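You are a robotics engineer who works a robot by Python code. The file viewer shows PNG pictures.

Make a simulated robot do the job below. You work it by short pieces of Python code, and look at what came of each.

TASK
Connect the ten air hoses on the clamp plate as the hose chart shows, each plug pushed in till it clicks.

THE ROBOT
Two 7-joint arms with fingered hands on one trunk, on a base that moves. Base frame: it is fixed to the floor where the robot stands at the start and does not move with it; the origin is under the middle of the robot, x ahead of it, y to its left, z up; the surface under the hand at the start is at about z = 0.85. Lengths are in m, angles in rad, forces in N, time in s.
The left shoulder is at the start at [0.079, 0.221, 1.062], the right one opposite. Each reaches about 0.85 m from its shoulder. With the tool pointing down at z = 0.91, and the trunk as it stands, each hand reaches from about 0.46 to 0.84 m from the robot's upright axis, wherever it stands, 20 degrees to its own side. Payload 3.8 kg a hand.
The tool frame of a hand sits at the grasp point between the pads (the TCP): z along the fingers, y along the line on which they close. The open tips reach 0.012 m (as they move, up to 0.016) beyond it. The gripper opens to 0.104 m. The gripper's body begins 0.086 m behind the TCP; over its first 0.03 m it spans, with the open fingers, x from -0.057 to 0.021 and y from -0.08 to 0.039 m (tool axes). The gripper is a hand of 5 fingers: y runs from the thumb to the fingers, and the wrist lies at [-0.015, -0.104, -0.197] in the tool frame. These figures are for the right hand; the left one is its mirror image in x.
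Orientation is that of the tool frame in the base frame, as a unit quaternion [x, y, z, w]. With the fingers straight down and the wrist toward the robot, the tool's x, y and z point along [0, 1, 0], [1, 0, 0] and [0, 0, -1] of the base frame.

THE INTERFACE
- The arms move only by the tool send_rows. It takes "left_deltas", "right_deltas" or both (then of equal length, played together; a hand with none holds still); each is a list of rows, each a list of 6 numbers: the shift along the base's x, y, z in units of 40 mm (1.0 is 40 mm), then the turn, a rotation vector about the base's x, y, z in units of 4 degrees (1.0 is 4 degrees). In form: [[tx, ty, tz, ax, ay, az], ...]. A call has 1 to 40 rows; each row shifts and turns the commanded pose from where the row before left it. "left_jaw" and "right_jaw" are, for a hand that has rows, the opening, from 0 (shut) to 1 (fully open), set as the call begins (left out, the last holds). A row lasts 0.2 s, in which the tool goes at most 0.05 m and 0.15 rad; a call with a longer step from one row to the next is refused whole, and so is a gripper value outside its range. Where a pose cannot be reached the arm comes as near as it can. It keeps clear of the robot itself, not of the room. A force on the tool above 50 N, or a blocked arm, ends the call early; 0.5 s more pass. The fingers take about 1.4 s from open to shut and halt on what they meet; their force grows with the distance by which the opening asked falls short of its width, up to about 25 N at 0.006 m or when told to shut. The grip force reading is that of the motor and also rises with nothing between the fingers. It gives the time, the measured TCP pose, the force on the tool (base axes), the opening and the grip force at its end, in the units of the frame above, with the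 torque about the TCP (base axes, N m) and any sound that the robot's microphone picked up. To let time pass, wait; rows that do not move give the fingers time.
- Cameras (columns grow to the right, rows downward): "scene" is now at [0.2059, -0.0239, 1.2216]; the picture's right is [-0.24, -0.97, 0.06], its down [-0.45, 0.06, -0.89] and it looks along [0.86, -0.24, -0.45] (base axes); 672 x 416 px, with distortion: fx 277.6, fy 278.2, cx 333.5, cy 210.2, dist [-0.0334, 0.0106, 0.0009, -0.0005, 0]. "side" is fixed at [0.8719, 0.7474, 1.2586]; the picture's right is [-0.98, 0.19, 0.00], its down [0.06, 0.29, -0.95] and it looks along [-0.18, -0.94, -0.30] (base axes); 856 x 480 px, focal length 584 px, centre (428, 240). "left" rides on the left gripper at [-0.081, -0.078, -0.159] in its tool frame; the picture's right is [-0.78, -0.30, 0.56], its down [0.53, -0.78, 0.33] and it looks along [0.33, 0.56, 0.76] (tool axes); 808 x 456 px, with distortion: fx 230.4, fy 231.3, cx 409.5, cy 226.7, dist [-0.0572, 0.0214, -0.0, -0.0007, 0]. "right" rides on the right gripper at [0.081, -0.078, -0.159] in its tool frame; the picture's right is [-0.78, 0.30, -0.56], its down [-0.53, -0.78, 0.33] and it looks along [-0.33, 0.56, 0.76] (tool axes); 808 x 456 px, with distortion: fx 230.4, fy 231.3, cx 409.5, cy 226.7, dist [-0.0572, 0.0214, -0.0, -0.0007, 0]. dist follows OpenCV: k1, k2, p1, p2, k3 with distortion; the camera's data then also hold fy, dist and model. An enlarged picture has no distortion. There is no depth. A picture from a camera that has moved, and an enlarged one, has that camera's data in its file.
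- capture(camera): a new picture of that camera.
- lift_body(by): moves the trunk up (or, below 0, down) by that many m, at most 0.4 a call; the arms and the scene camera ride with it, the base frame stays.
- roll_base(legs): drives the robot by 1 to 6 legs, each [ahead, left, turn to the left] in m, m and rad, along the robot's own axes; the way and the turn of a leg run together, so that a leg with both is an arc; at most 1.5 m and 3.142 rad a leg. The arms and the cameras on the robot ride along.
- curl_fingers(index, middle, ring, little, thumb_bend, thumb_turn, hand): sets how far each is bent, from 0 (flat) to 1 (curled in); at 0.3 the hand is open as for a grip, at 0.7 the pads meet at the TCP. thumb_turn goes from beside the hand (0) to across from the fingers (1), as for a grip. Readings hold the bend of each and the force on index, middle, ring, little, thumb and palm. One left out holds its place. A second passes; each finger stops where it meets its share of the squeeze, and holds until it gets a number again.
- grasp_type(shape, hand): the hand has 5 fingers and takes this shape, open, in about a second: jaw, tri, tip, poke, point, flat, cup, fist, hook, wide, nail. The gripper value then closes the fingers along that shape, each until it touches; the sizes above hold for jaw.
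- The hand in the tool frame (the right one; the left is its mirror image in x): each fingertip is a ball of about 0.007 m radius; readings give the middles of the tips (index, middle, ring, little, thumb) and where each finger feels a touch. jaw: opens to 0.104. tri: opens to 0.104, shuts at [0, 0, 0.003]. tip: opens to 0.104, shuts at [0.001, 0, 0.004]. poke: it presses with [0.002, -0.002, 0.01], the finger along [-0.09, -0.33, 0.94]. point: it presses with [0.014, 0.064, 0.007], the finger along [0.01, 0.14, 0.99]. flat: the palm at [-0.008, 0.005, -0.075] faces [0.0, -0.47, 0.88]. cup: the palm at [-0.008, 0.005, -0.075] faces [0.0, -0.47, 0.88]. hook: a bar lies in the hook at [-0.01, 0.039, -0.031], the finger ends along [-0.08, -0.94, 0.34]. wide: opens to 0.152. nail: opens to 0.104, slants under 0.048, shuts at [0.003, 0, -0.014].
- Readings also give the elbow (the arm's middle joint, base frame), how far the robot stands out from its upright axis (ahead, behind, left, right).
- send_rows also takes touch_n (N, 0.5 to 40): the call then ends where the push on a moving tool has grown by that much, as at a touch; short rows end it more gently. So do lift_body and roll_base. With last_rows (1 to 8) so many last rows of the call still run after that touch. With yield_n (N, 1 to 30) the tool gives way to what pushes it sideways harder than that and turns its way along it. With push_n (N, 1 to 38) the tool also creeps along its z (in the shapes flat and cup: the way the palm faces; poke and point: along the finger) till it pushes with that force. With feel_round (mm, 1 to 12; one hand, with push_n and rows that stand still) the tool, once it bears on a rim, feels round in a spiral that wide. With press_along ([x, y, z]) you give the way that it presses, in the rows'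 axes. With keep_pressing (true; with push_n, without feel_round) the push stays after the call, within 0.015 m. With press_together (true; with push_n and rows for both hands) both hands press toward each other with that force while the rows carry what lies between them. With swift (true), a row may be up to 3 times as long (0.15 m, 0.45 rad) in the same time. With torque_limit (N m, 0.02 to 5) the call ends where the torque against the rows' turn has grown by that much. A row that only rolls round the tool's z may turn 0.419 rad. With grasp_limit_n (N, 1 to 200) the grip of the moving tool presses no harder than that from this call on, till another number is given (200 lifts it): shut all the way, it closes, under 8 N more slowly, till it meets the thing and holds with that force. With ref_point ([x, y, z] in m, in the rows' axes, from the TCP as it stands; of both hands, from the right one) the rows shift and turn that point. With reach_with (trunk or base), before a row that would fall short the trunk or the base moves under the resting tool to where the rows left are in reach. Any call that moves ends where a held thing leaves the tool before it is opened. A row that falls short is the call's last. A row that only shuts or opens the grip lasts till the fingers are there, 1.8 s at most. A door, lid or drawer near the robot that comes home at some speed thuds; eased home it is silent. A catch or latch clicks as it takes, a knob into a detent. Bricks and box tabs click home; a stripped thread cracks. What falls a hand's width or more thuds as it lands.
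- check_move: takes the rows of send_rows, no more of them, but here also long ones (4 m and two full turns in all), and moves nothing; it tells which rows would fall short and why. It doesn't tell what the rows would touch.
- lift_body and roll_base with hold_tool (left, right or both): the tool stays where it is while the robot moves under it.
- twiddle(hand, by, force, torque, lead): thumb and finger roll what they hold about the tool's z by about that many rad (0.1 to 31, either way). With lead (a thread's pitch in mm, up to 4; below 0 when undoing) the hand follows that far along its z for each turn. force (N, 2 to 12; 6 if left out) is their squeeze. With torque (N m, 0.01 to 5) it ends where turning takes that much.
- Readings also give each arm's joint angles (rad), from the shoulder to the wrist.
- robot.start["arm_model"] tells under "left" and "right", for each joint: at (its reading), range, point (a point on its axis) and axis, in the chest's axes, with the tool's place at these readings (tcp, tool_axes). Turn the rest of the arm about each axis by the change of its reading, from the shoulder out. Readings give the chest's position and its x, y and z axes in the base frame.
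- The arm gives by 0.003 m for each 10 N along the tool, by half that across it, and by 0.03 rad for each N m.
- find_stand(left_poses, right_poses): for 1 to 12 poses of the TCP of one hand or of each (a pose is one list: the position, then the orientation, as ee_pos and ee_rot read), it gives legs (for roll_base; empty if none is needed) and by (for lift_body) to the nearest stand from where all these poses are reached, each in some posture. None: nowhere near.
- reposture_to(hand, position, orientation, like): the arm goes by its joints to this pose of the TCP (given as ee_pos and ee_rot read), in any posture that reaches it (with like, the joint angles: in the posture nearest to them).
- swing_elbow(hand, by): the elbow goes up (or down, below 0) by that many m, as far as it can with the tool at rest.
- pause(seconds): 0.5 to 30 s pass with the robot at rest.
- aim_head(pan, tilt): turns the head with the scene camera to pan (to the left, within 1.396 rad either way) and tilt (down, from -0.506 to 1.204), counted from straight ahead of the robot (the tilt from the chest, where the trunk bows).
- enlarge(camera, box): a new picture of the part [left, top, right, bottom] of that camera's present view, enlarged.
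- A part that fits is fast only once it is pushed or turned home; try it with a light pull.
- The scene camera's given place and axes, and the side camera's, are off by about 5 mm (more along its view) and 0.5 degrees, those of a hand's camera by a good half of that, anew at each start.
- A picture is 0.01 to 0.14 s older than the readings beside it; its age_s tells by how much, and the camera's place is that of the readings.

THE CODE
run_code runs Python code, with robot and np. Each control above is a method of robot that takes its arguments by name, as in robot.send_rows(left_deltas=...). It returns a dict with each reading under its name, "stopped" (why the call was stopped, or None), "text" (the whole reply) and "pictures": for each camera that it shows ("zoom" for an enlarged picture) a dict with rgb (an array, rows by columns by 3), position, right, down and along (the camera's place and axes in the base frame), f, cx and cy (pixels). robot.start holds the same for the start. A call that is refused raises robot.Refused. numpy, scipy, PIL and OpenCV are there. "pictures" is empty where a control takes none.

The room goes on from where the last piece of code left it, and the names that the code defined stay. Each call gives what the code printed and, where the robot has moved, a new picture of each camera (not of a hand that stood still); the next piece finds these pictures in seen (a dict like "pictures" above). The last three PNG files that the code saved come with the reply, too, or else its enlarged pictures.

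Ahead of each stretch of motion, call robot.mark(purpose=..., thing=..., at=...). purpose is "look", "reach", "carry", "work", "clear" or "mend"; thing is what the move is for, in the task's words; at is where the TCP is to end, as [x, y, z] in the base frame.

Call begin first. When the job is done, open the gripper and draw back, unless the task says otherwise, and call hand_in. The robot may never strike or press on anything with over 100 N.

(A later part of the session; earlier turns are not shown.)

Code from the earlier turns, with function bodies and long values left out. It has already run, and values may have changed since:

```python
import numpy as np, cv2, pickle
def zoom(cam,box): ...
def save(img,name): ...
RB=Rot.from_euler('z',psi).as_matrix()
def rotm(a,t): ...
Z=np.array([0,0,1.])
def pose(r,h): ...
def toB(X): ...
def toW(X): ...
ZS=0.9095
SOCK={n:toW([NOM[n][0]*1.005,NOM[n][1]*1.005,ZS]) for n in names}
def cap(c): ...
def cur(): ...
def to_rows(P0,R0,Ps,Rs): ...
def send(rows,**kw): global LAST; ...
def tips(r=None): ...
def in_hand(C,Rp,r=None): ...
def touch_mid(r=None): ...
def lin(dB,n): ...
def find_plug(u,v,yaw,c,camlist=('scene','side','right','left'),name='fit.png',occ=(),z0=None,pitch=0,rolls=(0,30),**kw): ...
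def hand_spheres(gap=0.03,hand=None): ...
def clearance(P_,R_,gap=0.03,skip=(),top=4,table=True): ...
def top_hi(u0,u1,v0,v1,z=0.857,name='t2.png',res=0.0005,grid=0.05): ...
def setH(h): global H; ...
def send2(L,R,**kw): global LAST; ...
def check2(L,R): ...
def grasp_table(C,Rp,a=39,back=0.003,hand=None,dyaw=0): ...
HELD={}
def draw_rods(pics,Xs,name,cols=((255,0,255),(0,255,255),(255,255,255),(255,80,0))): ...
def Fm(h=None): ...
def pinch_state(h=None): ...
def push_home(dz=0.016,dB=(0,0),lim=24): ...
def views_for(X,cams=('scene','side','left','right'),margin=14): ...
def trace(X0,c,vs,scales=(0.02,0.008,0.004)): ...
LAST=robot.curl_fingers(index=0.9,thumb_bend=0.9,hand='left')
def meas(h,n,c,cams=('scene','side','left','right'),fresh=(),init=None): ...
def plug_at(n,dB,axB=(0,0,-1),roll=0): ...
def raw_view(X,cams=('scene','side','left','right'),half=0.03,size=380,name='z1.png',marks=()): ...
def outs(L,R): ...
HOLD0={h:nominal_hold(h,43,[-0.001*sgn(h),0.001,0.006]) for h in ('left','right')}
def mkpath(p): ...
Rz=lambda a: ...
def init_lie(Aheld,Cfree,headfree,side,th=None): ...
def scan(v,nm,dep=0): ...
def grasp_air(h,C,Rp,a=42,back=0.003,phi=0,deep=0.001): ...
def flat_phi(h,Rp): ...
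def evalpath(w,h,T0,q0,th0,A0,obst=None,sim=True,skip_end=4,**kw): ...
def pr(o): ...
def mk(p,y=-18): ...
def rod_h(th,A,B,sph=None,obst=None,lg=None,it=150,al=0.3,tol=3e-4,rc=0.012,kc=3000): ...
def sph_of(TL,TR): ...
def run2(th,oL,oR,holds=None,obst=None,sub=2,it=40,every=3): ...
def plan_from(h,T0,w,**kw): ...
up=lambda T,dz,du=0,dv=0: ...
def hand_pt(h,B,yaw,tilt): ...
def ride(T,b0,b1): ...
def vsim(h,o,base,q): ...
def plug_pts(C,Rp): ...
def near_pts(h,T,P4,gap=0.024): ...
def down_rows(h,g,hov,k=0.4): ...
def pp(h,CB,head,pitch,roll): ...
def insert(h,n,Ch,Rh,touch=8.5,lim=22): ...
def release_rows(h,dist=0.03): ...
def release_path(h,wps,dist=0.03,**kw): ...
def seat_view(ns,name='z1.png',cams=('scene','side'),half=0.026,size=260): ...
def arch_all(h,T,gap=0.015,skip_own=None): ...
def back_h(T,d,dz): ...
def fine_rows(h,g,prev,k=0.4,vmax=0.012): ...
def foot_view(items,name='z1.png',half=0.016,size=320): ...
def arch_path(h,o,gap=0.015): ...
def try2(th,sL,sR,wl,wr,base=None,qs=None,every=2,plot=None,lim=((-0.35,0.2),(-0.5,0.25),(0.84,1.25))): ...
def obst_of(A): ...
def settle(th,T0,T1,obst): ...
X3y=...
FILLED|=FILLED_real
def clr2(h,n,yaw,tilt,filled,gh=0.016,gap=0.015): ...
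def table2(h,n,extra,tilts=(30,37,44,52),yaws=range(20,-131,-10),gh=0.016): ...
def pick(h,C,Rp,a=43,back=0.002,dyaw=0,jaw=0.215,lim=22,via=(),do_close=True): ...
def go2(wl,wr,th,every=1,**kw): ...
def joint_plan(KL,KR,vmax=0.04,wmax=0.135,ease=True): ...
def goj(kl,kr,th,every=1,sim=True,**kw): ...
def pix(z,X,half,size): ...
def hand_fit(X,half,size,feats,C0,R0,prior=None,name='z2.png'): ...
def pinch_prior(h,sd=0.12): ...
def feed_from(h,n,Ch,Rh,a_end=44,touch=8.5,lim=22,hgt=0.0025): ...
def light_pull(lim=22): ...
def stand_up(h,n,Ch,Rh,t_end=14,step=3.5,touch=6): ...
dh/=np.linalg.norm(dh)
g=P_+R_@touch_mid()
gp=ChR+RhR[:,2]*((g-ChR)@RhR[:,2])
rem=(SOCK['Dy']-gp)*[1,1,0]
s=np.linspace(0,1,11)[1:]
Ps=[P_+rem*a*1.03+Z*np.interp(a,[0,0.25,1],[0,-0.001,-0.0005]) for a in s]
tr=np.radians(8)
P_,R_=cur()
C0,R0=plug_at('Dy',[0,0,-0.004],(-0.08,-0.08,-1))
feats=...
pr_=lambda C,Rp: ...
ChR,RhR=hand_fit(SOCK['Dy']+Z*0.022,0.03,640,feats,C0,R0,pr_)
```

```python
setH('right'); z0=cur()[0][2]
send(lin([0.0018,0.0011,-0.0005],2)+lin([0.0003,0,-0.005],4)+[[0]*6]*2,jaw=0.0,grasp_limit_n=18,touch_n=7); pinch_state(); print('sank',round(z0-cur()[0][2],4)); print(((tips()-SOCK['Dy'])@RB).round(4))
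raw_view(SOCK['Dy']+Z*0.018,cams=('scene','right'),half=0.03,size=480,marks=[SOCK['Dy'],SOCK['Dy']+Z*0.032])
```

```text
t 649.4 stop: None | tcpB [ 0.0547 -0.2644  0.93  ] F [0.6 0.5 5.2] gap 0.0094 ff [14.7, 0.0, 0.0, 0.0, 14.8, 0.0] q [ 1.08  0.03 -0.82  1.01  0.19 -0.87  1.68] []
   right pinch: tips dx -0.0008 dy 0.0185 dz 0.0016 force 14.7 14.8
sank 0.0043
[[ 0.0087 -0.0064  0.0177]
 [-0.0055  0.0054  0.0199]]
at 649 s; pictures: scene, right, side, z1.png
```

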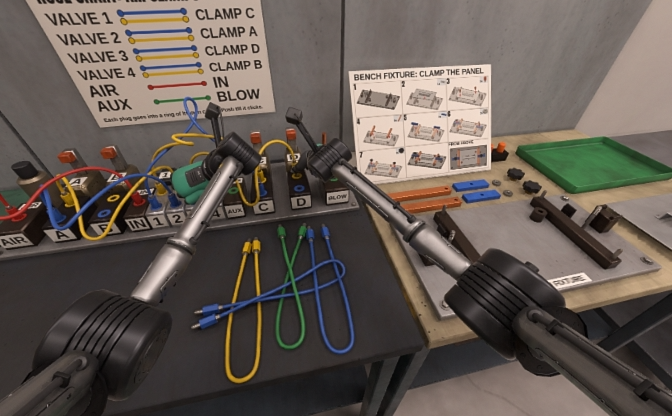

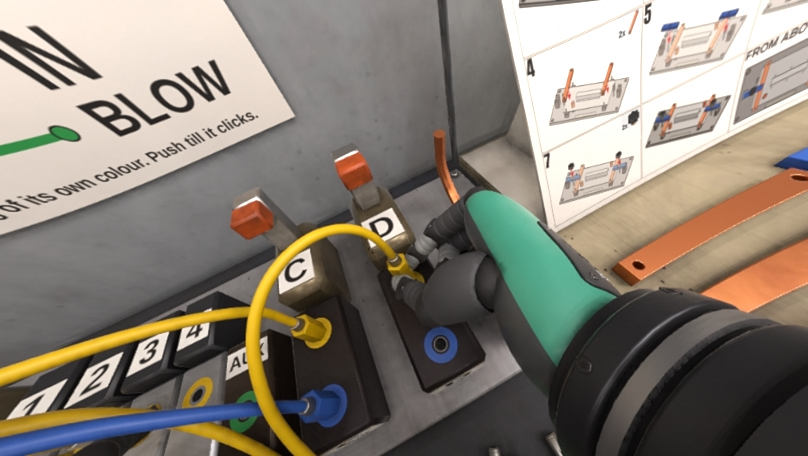

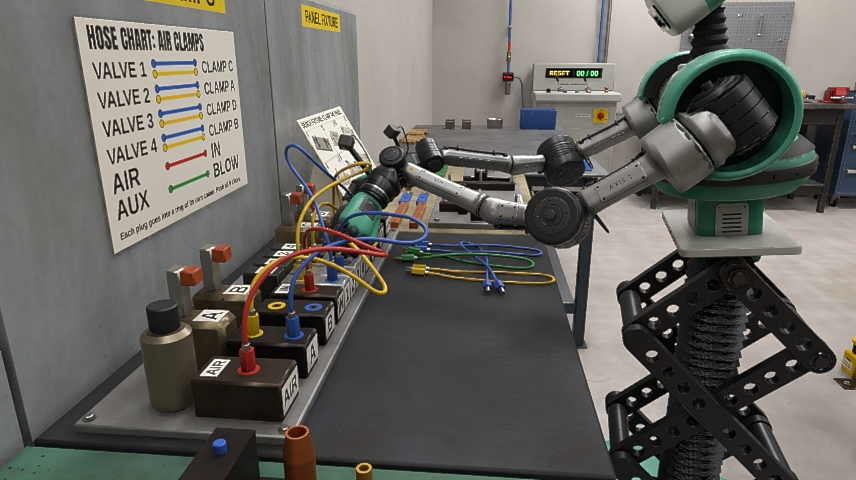

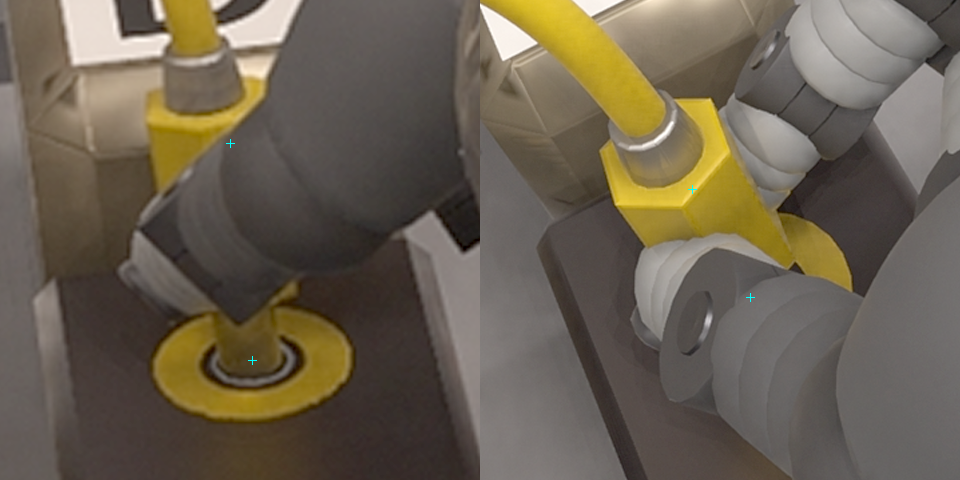

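```python
setH('right'); z0=cur()[0][2]
send(lin([-0.0005,-0.0012,-0.001],2)+lin([0,0,-0.005],4)+[[0]*6]*2,jaw=0.0,grasp_limit_n=22,touch_n=8); pinch_state(); print('sank',round(z0-cur()[0][2],4)); print(((tips()-SOCK['Dy'])@RB).round(4))
raw_view(SOCK['Dy']+Z*0.018,cams=('scene','right'),half=0.03,size=480,marks=[SOCK['Dy'],SOCK['Dy']+Z*0.032])
```

```text
t 651.2 stop: None | tcpB [ 0.0529 -0.2651  0.9284] F [-1.7  0.2 10.7] gap 0.0077 ff [19.1, 0.0, 0.0, 0.0, 20.7, 0.1] q [ 1.08  0.03 -0.82  1.01  0.18 -0.85  1.68] []
   right pinch: tips dx -0.0004 dy 0.0166 dz 0.0016 force 19.1 20.7
sank 0.0016
[[ 0.0057 -0.0056  0.0164]
 [-0.0073  0.0047  0.0183]]
at 651 s; pictures: scene, right, side, z1.png
```

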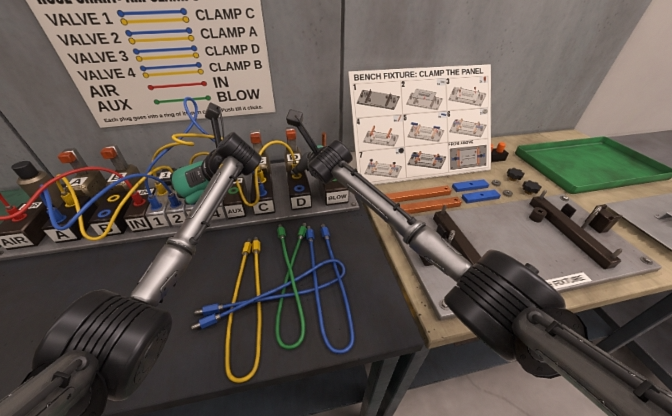

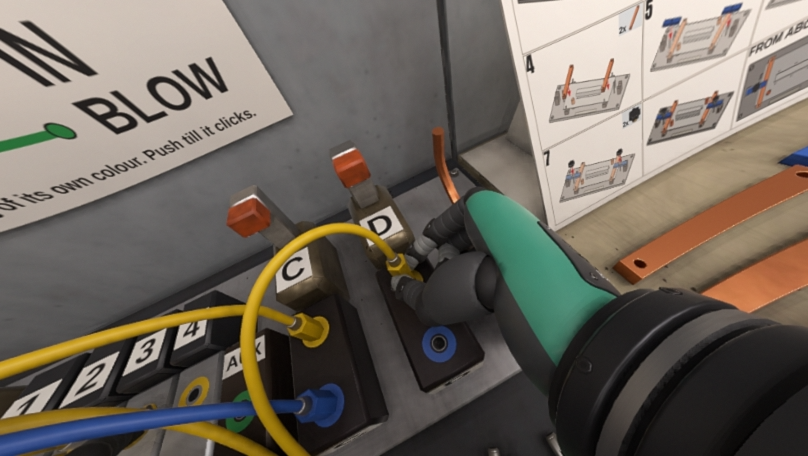

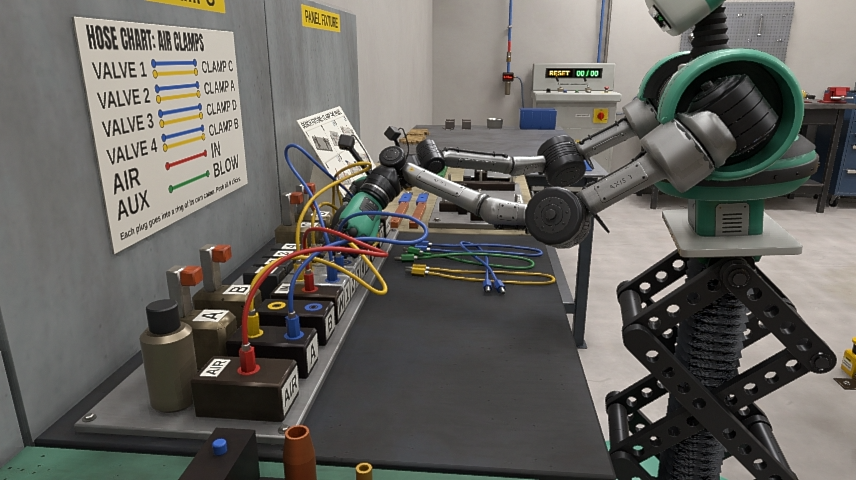

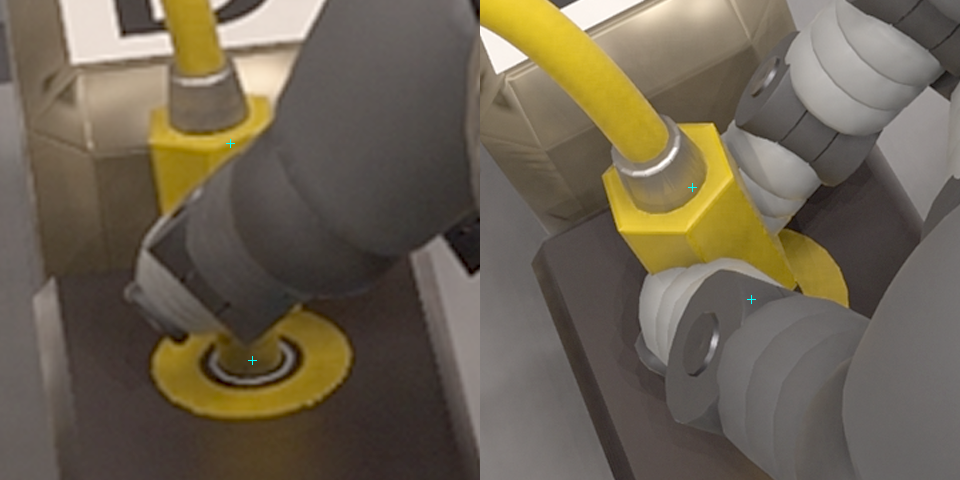

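```python
setH('right'); F=Fm(); robot.mark(purpose='mend',thing='grip on the yellow plug in clamp D',at=[float(x) for x in SOCK['Dy']+Z*0.024])
send(lin([F[0]/2000,F[1]/2000,0.0055],2)+[[0]*6],jaw=0.0,grasp_limit_n=18)
send([[0]*6]*3,jaw=0.2); print(((tips()-SOCK['Dy'])@RB).round(4))
raw_view(SOCK['Dy']+Z*0.018,cams=('scene','right'),half=0.03,size=480,marks=[SOCK['Dy'],SOCK['Dy']+Z*0.032])
```

```text
t 652.1 stop: None | tcpB [ 0.0526 -0.2653  0.9287] F [-0.7  0.6  4.5] gap 0.0066 ff [15.6, 0.0, 0.0, 0.0, 16.5, 0.0] q [ 1.08  0.03 -0.82  1.02  0.19 -0.86  1.68] []
t 654.9 stop: None | tcpB [ 0.0528 -0.2654  0.9283] F [-0.3  0.1  0.6] gap 0.0213 ff [0.1, 0.1, 0.1, 0.0, 0.0, 0.0] q [ 1.08  0.03 -0.82  1.02  0.19 -0.86  1.68] []
[[ 0.0124 -0.0125  0.0139]
 [-0.0147  0.0111  0.016 ]]
at 655 s; pictures: scene, right, side, z1.png
```

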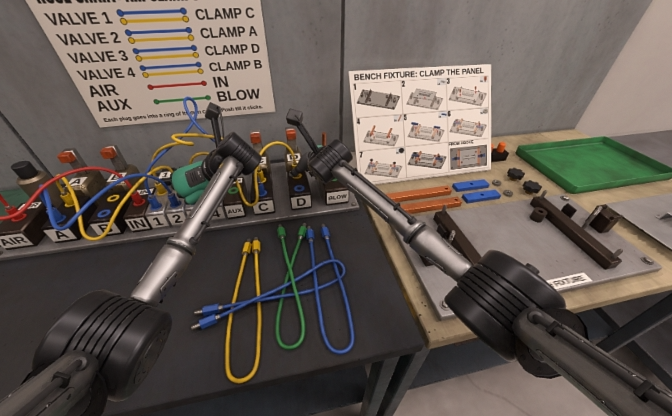

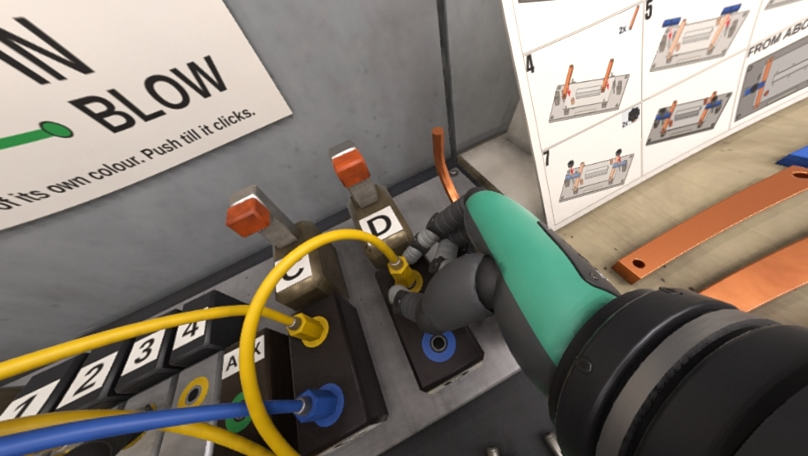

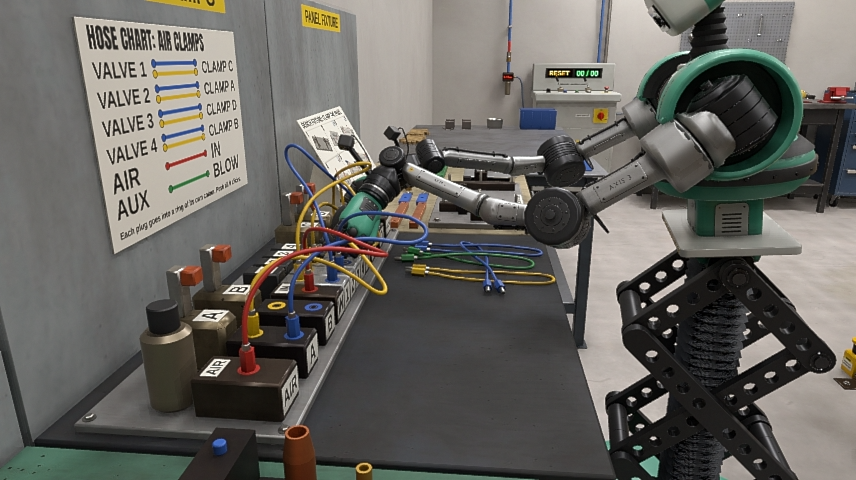

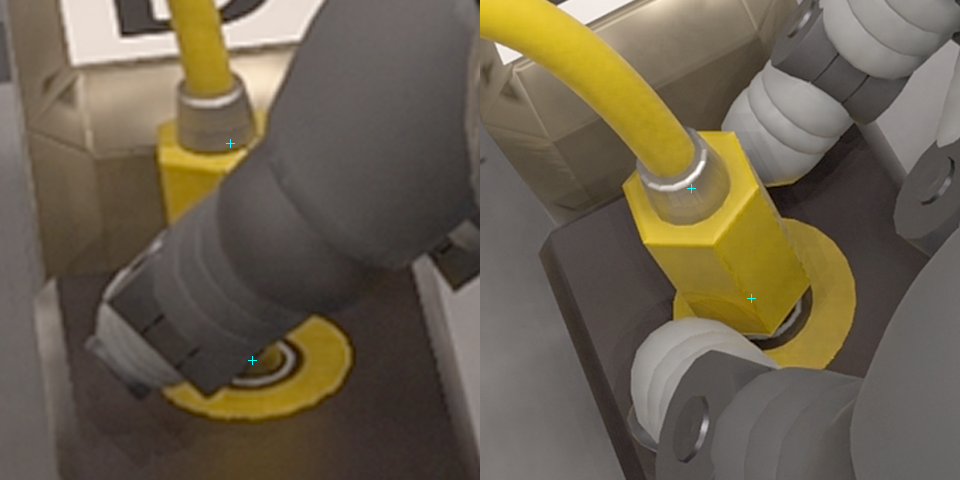

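```python
setH('right'); m=(tips().mean(0)-SOCK['Dy'])@RB; tgt=np.array([0.0005,0.001,0.0215]); d=tgt-m
send(lin(d,3)+[[0]*6],jaw=0.2); m=(tips().mean(0)-SOCK['Dy'])@RB; print(m.round(4))
send(lin([(tgt-m)[0]*0.7,(tgt-m)[1]*0.7,0],1)+[[0]*6]*6,jaw=0.0,grasp_limit_n=22); pinch_state()
robot.mark(purpose='work',thing='yellow plug into clamp D',at=[float(x) for x in SOCK['Dy']+Z*0.017])
if np.array(LAST['right_fingertips'])[0,1]-np.array(LAST['right_fingertips'])[4,1]>0.02:
    ok=push_home(dz=0.018,dB=(0,-0.0005),lim=22); print('snap',ok)
raw_view(SOCK['Dy']+Z*0.018,cams=('scene','right'),half=0.03,size=480,marks=[SOCK['Dy'],SOCK['Dy']+Z*0.026])
```

```text
t 655.9 stop: None | tcpB [ 0.0554 -0.2633  0.9342] F [-0.7 -0.3  0.5] gap 0.0213 ff [0.0, 0.0, 0.1, 0.0, 0.1, 0.1] q [ 1.09  0.02 -0.82  1.    0.19 -0.87  1.68] []
[0.0015 0.0014 0.0209]
t 658.0 stop: None | tcpB [ 0.055  -0.262   0.9339] F [0.  0.6 0. ] gap 0.0075 ff [20.8, 0.0, 0.0, 0.0, 21.4, 0.1] q [ 1.09  0.03 -0.82  1.02  0.19 -0.87  1.68] []
   right pinch: tips dx 0.0031 dy 0.0237 dz 0.0005 force 20.8 21.4
t 660.0 stop: None | tcpB [ 0.0544 -0.2638  0.9249] F [ 0.2 -2.  13.1] gap 0.0075 ff [23.1, 0.0, 0.1, 0.0, 21.5, 0.0] q [ 1.07  0.02 -0.82  1.    0.17 -0.84  1.69] ['heard: snap']
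   right pinch: tips dx 0.0000 dy 0.0247 dz 0.0004 force 23.1 21.5
snap True
at 660 s; pictures: scene, right, side, z1.png
```

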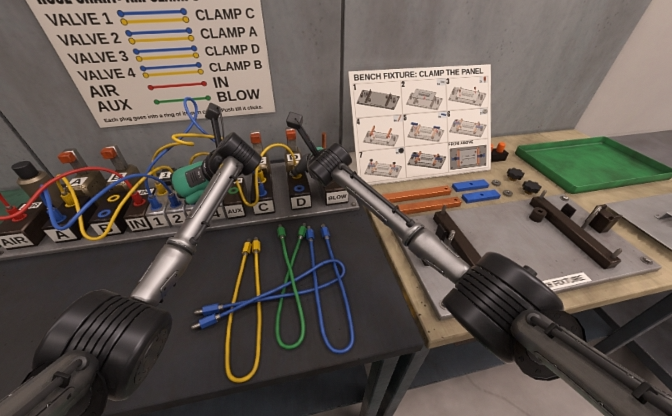

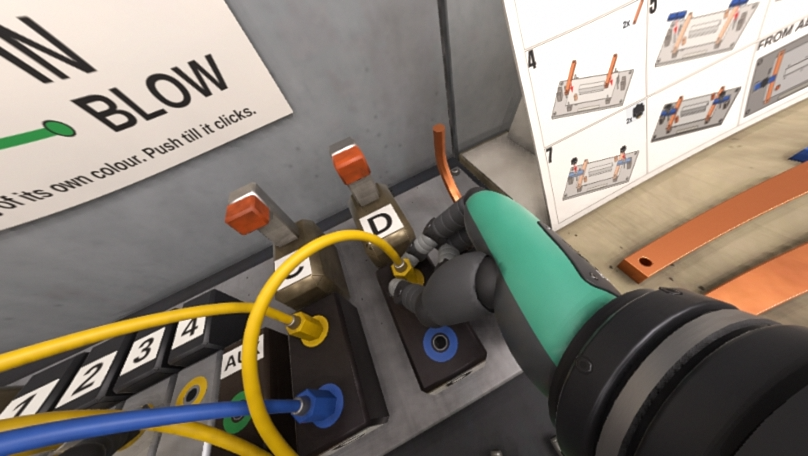

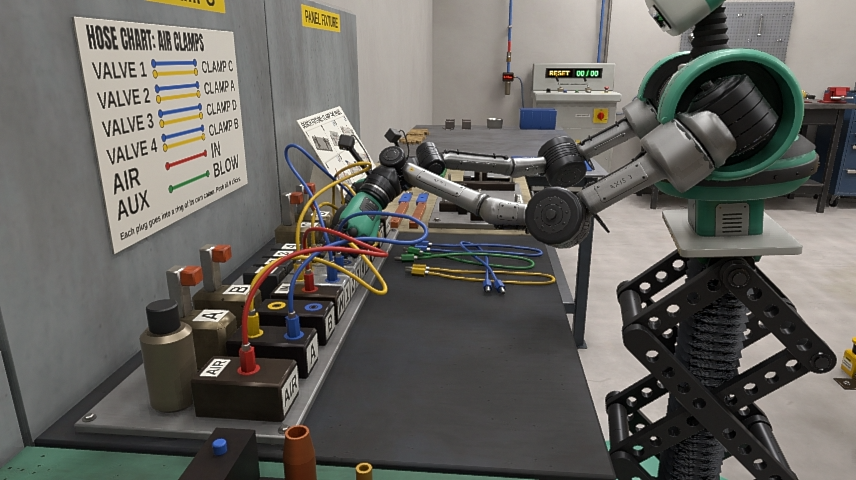

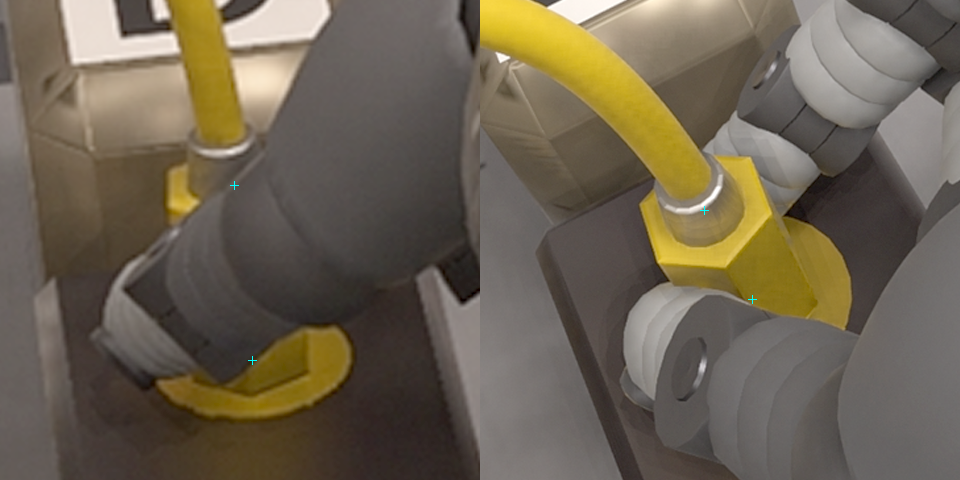

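```python
setH('right'); light_pull(); FILLED.add('Dy')
TL,TR=pose(LAST,'left'),pose(LAST,'right')
kl=[up(TL,0.008,-0.025,-0.002),up(TL,0.022,-0.075,-0.006),up(TL,0.04,-0.16,-0.004),hand_pt('left',[-0.17,-0.035,1.0],-75,50)]
kr=[back_h(TR,0.022,0.02),back_h(TR,0.05,0.045),(toW([-0.06,-0.35,1.0]),TR[1]),(toW([-0.12,-0.39,1.01]),rotm(Z,np.radians(15))@TR[1])]
L,R,_,_=goj(kl,kr,None,sim=False,vmax=0.034); L=[[0]*6]*2+L; R=[[0]*6]*2+R; o=outs(L,R)
setH('left'); print([clearance(P_,R_,0.021,skip=('3y',),top=1,table=False)[0] for P_,R_ in list(zip(o[0][1],o[0][2]))[1:9]])
ok=check2(L,R); save(zoom('scene',[140,100,340,240])['rgb'],'a.png')
```

```text
t 662.2 stop: None | tcpB [ 0.0547 -0.2637  0.9272] F [-1.   0.7  0.1] gap 0.0071 ff [19.7, 0.0, 0.1, 0.1, 21.3, 0.1] q [ 1.08  0.02 -0.81  1.    0.18 -0.86  1.68] []
  pull [-1.   0.7  0.1]
   left q6 -2.01..-1.73 q4 2.43 q2 0.10 [ 0.25  0.37 -0.34  2.43 -0.5  -1.84  1.92] {'Ab': (0.011, 'idx2', 0)} (0.0017, 'plug2b', 'mid2')
   right q6 -1.22..-0.90 q4 1.95 q2 0.06 [ 0.75  0.71 -0.54  1.95  0.75 -1.09  1.37] {} (0.0012, 'plugDy', 'thT')
   gap 0.064 12 rows
[(0.0022, 'plug2b', 'mid2'), (0.0017, 'plug2b', 'mid2'), (0.0073, 'plug2b', 'idx1'), (0.0173, 'plug2b', 'idx0'), (0.0342, 'valves', 'thT'), (0.0518, 'valves', 'thT'), (0.0722, 'valves', 'thT'), (0.0949, 'valves', 'thT')]
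14 rows: ['every row is in reach']
at 662 s; pictures: scene, side, a.png
```

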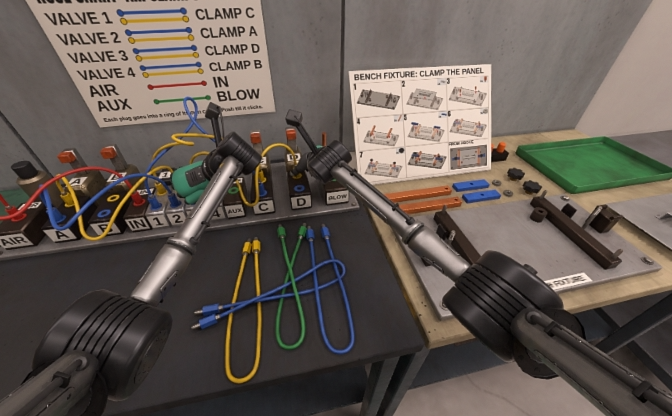

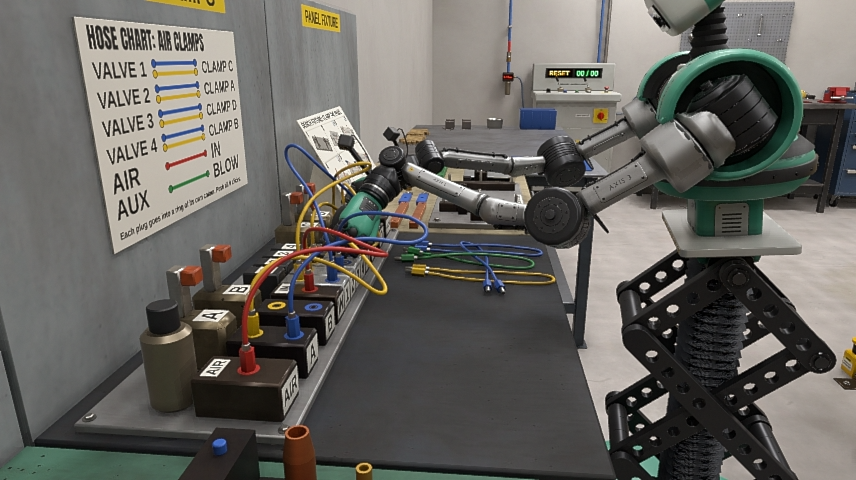

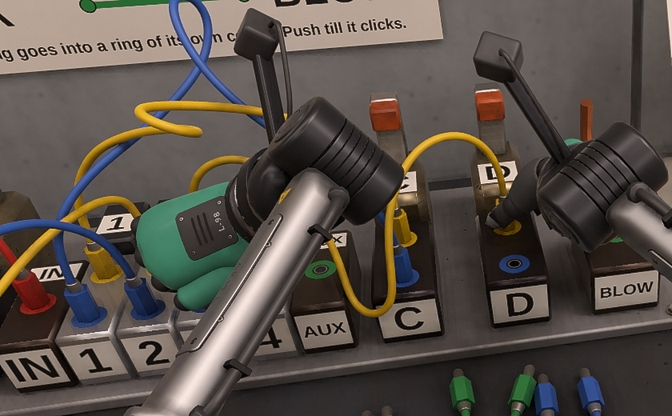

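```python
def light_pull(lim=22):
    F=Fm(); dz=(F[2]+3)/1500+0.003
    send(lin([F[0]/2500,F[1]/2500,dz],4)+[[0]*6]*2,jaw=0.0,grasp_limit_n=lim); print('  pull',Fm().round(1)); return 'pop' not in LAST['text']
robot.mark(purpose='clear',thing='yellow hose of valve 3 and clamp D',at=[float(x) for x in kl[-1][0]])
send2(L[:8],R[:8],left_jaw=0.2,right_jaw=0.23); Lrest,Rrest=L[8:],R[8:]
save(zoom('scene',[140,100,340,240])['rgb'],'a.png')
```

```text
t 665.9 stop: None []
   L [-0.0964 -0.0297  0.9598] F [0.3 0.3 0. ] gap 0.0207 ff [0.1, 0.0, 0.0, 0.1, 0.0, 0.0] q [ 0.58  0.1  -0.38  1.81 -0.77 -2.01  2.16] elb [-0.45  0.    0.92]
   R [-0.0425 -0.3387  0.9989] F [-0.6  0.1 -0.2] gap 0.0238 ff [0.1, 0.0, 0.0, 0.0, 0.0, 0.0] q [ 0.91  0.39 -0.7   1.7   0.32 -1.2   1.66] elb [-0.47 -0.55  1.  ]
at 666 s; pictures: scene, right, left, side, a.png
```

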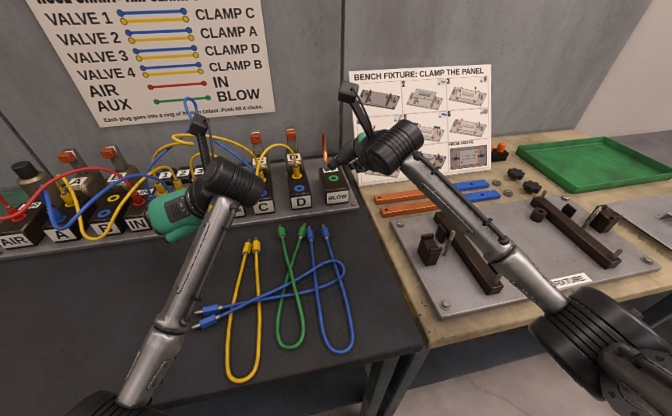

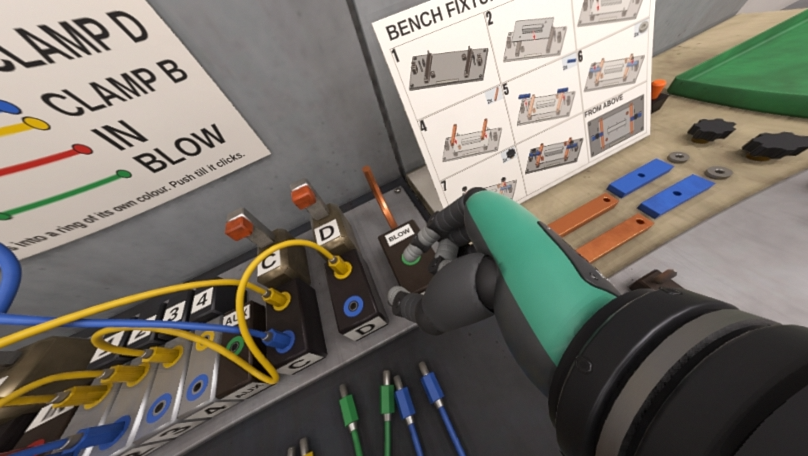

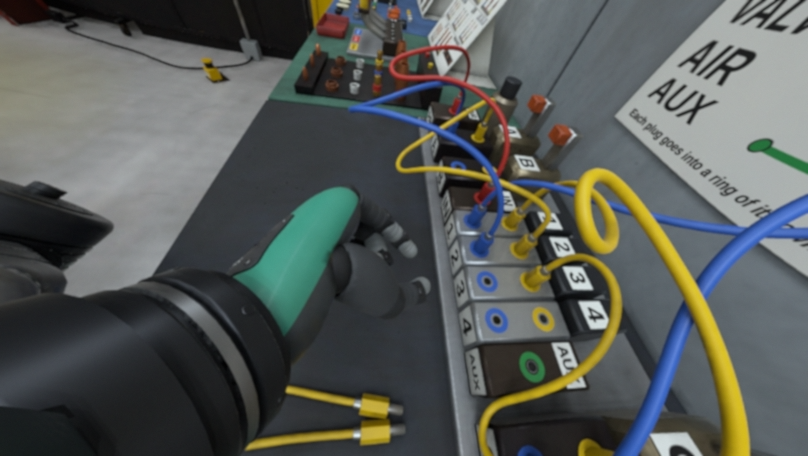

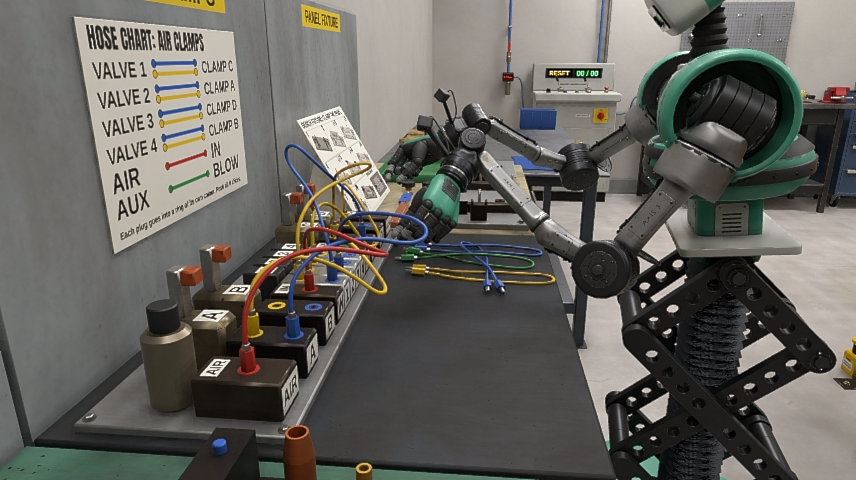

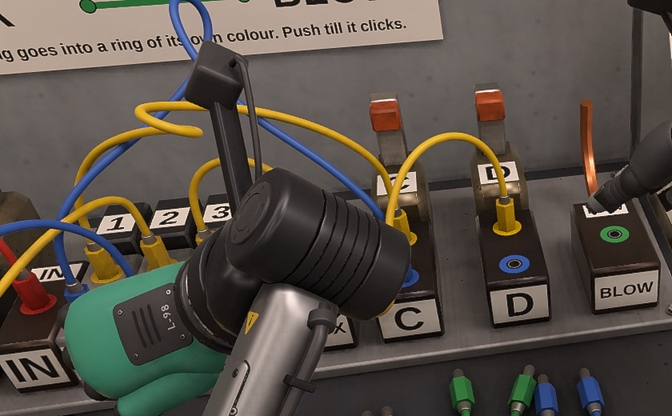

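```python
setH('right')
Cb1,Rb1=find_plug(-0.105,-0.268,0,'b',name='a.png',camlist=('scene','side','right')); Cb2,Rb2=find_plug(-0.107,-0.303,0,'b',name='x.png',camlist=('scene','side','right'))
Cg2,Rg2=find_plug(-0.095,-0.253,-27,'g',name='x.png',camlist=('scene','side','right')); Cg1,Rg1=find_plug(-0.085,-0.205,5,'g',name='x.png',camlist=('scene','side','right'))
top_hi(-0.40,-0.04,-0.36,-0.02,res=0.0004,grid=0.05)
save(zoom('side',[390,225,570,305])['rgb'],'b.png')
```

```text
plug [-0.1084 -0.2694  0.856 ] yaw -2.7 pitch 0.0 roll -0.4 [64, 37, 105] [-0.2  0.1  0.1 -0.2  0.1 -0.1] 0.33
plug [-0.1086 -0.3044  0.8553] yaw 0.7 pitch -1.1 roll -0.0 [64, 28, 99] [-0.1 -0.3  0.2  0.   0.   0.1] 0.47
plug [-0.0965 -0.2525  0.8569] yaw -21.0 pitch 3.5 roll -1.7 [70, 63, 112] [-0.1  0.2  0.  -0.1  0.  -0.2] 0.34
plug [-0.0879 -0.2065  0.8567] yaw 3.5 pitch -2.1 roll -5.2 [63, 63, 104] [-0.1  0.2  0.1 -0.2 -0.  -0.1] 0.34
at 666 s; pictures: x.png, t2.png, b.png
```

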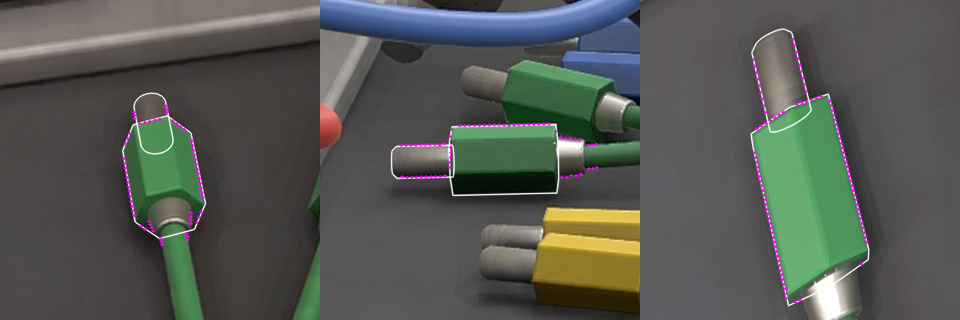

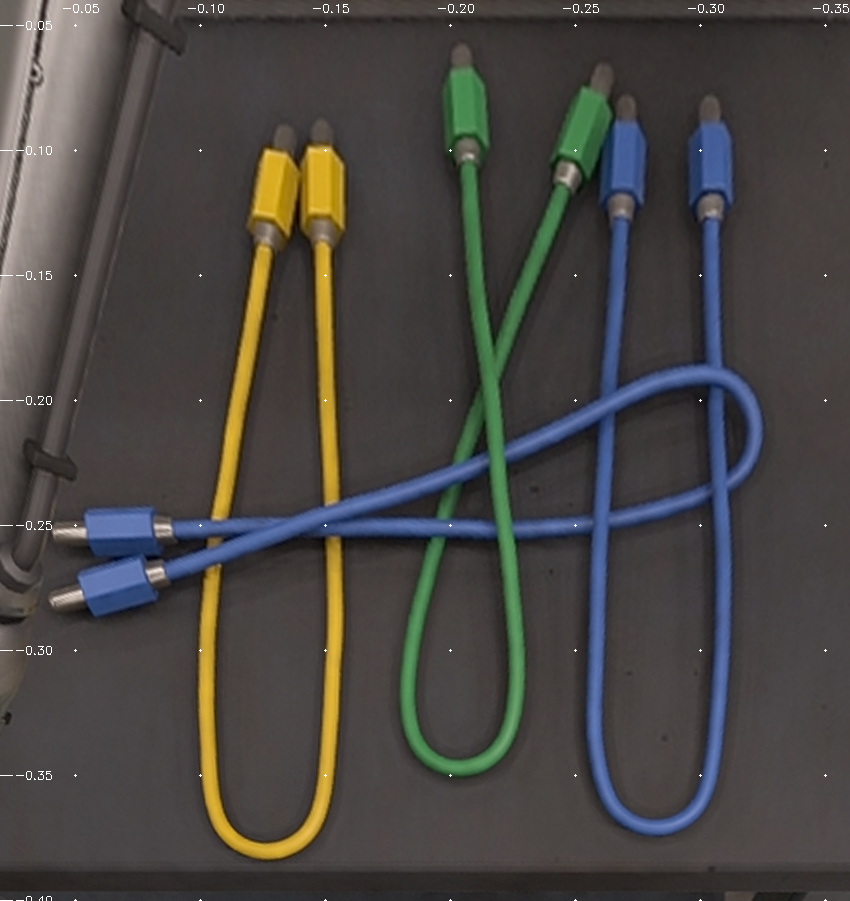

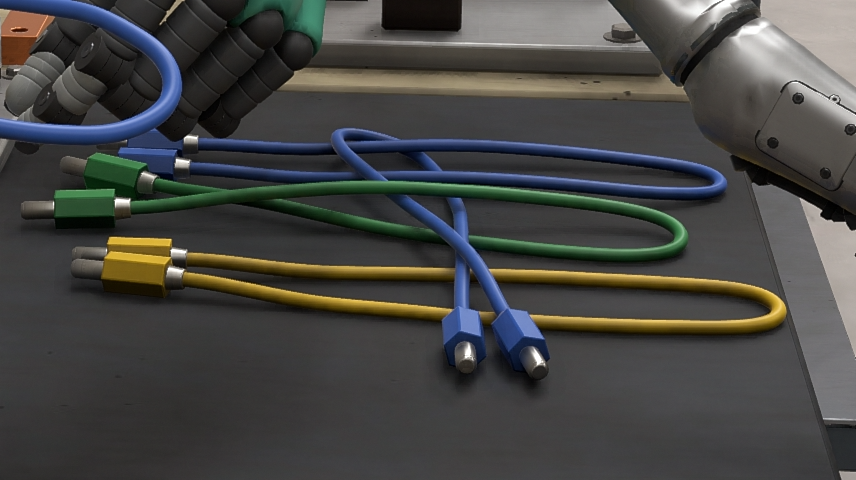

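```python
import inspect
top_hi(-0.40,0.0,-0.40,0.0,name='t2.png',res=0.0005)
seat_view(['3y','Dy','3b','Db'],name='z1.png')
```

```text
at 666 s; pictures: t2.png, z1.png
```

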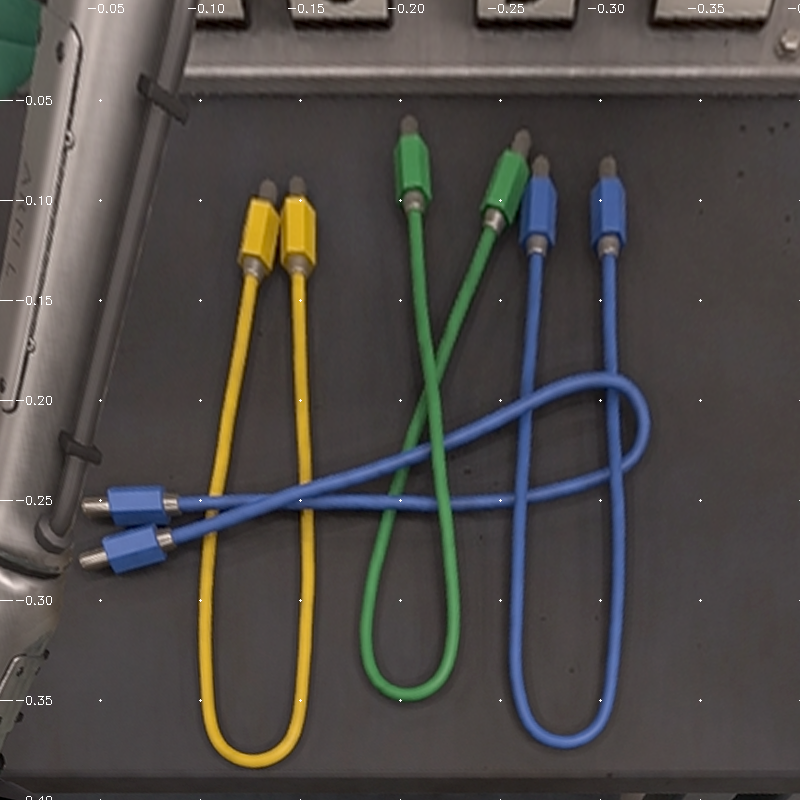

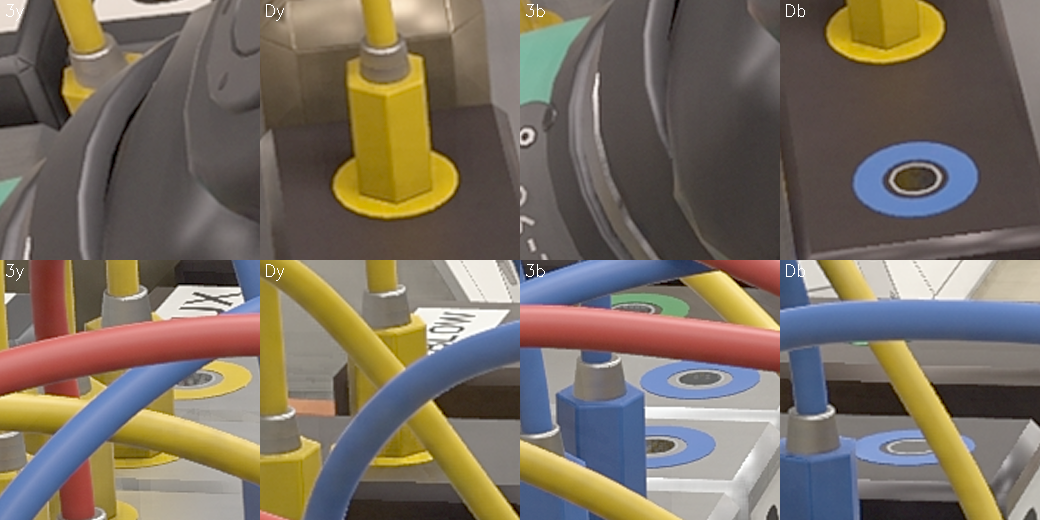

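```python
a=zoom('scene',[60,20,560,330])['rgb']; save(a,'z1.png'); print(a.shape)
b=cap('side')['rgb']; save(b,'z2.png')
```

```text
(416, 672, 3)
at 666 s; pictures: z1.png, z2.png
```

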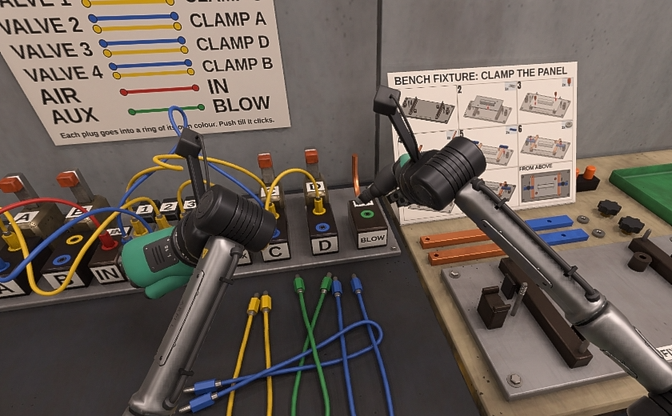

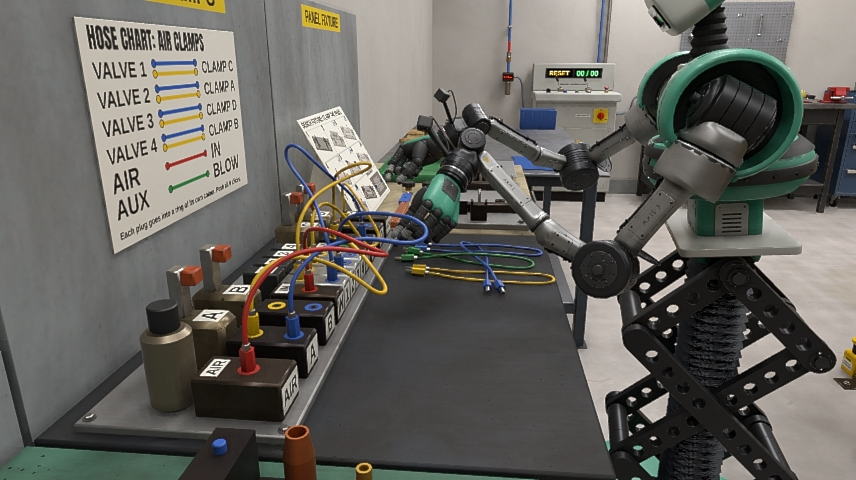

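```python
HELD['left']=HOLD0['left']; HELD['right']=HOLD0['right']
def gapT(TL,TR,g=0.028):
    SL_,NL=hand_spheres(g,'left'); SR_,NR_=hand_spheres(g,'right')
    A=TL[0]+SL_[:,:3]@TL[1].T; B=TR[0]+SR_[:,:3]@TR[1].T
    D=np.linalg.norm(A[:,None]-B[None],axis=2)-SL_[:,3:4]-SR_[:,3][None]; i,j=np.unravel_index(D.argmin(),D.shape); return round(float(D[i,j]),3),NL[i],NR_[j]
setH('right'); gR=grasp_table(Cb2,Rb2,a=43,back=0.002,hand='right')
for dv in (0.05,0.07,0.09,0.11):
  for du,dz in ((0,0.03),(0.03,0.06),(0.04,0.10)):
    print(dv,du,dz,[gapT(pp('left',[-0.1084+du,-0.2694+dv,0.857+dz],hd,-10,0),gR) for hd in (-10,0,10,20)])
```

```text
0.05 0 0.03 [(0.004, 'mid2', 'midE'), (-0.005, 'idx2', 'midE'), (-0.015, 'idx2', 'midE'), (-0.016, 'idxE', 'palmT')]
0.05 0.03 0.06 [(0.013, 'idx2', 'ringE'), (0.004, 'idx2', 'ringE'), (-0.003, 'idxE', 'ringE'), (-0.017, 'idxE', 'litE')]
0.05 0.04 0.1 [(0.032, 'idx2', 'litE'), (0.026, 'idxE', 'palmT'), (0.019, 'idxE', 'palmT'), (0.018, 'idxE', 'palmT')]
0.07 0 0.03 [(0.024, 'mid2', 'midE'), (0.014, 'idx2', 'midE'), (0.002, 'idx2', 'midE'), (-0.013, 'idxE', 'midE')]
0.07 0.03 0.06 [(0.033, 'idx2', 'ringE'), (0.022, 'idx2', 'ringE'), (0.01, 'idxE', 'ringE'), (0.002, 'idxE', 'litE')]
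0.07 0.04 0.1 [(0.049, 'idx2', 'litE'), (0.041, 'idx2', 'litE'), (0.032, 'idxE', 'palmT'), (0.028, 'idxE', 'palmT')]
0.09 0 0.03 [(0.043, 'mid2', 'midE'), (0.033, 'idx2', 'midE'), (0.02, 'idxE', 'midE'), (0.006, 'idxE', 'midE')]
0.09 0.03 0.06 [(0.051, 'idx2', 'midE'), (0.039, 'idxE', 'midE'), (0.028, 'idxE', 'ringE'), (0.018, 'idxE', 'ringE')]
0.09 0.04 0.1 [(0.067, 'idx2', 'litE'), (0.058, 'idx2', 'litE'), (0.049, 'idxE', 'litE'), (0.04, 'idxE', 'litE')]
0.11 0 0.03 [(0.063, 'mid2', 'midE'), (0.053, 'idx2', 'midE'), (0.039, 'idxE', 'midE'), (0.025, 'idxE', 'midE')]
0.11 0.03 0.06 [(0.069, 'idx2', 'midE'), (0.057, 'idxE', 'midE'), (0.046, 'idxE', 'midE'), (0.036, 'idxE', 'ringE')]
0.11 0.04 0.1 [(0.085, 'idx2', 'ringE'), (0.076, 'idx2', 'ringE'), (0.065, 'idxE', 'litE'), (0.056, 'idxE', 'litE')]
at 666 s; pictures: none, as the robot has not moved
```

```python
print(toB(X3y)[::4].round(3))
vs=views_for(X3y,margin=25); print([z['cam'] for z in vs])
Xt=trace(X3y,'y',vs); draw_rods(vs,[X3y,Xt],'z1.png'); print(toB(Xt)[::4].round(3))
```

```text
[[ 0.055 -0.02   0.938]
 [ 0.047 -0.033  0.982]
 [ 0.022 -0.064  1.008]
 [-0.013 -0.095  1.011]
 [-0.053 -0.118  0.999]
 [-0.096 -0.131  0.983]
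 [-0.104 -0.167  1.002]
 [-0.061 -0.179  1.017]
 [-0.018 -0.199  1.022]
 [ 0.02  -0.226  1.012]
 [ 0.047 -0.251  0.982]
 [ 0.056 -0.262  0.938]]
['scene', 'side', 'left', 'right']
[[ 0.055 -0.02   0.938]
 [ 0.055 -0.026  0.982]
 [ 0.036 -0.054  1.013]
 [ 0.004 -0.085  1.031]
 [-0.036 -0.108  1.045]
 [-0.075 -0.123  1.032]
 [-0.079 -0.164  1.023]
 [-0.038 -0.185  1.021]
 [-0.001 -0.214  1.029]
 [ 0.037 -0.233  1.015]
 [ 0.057 -0.254  0.981]
 [ 0.056 -0.262  0.938]]
at 666 s; pictures: z1.png
```

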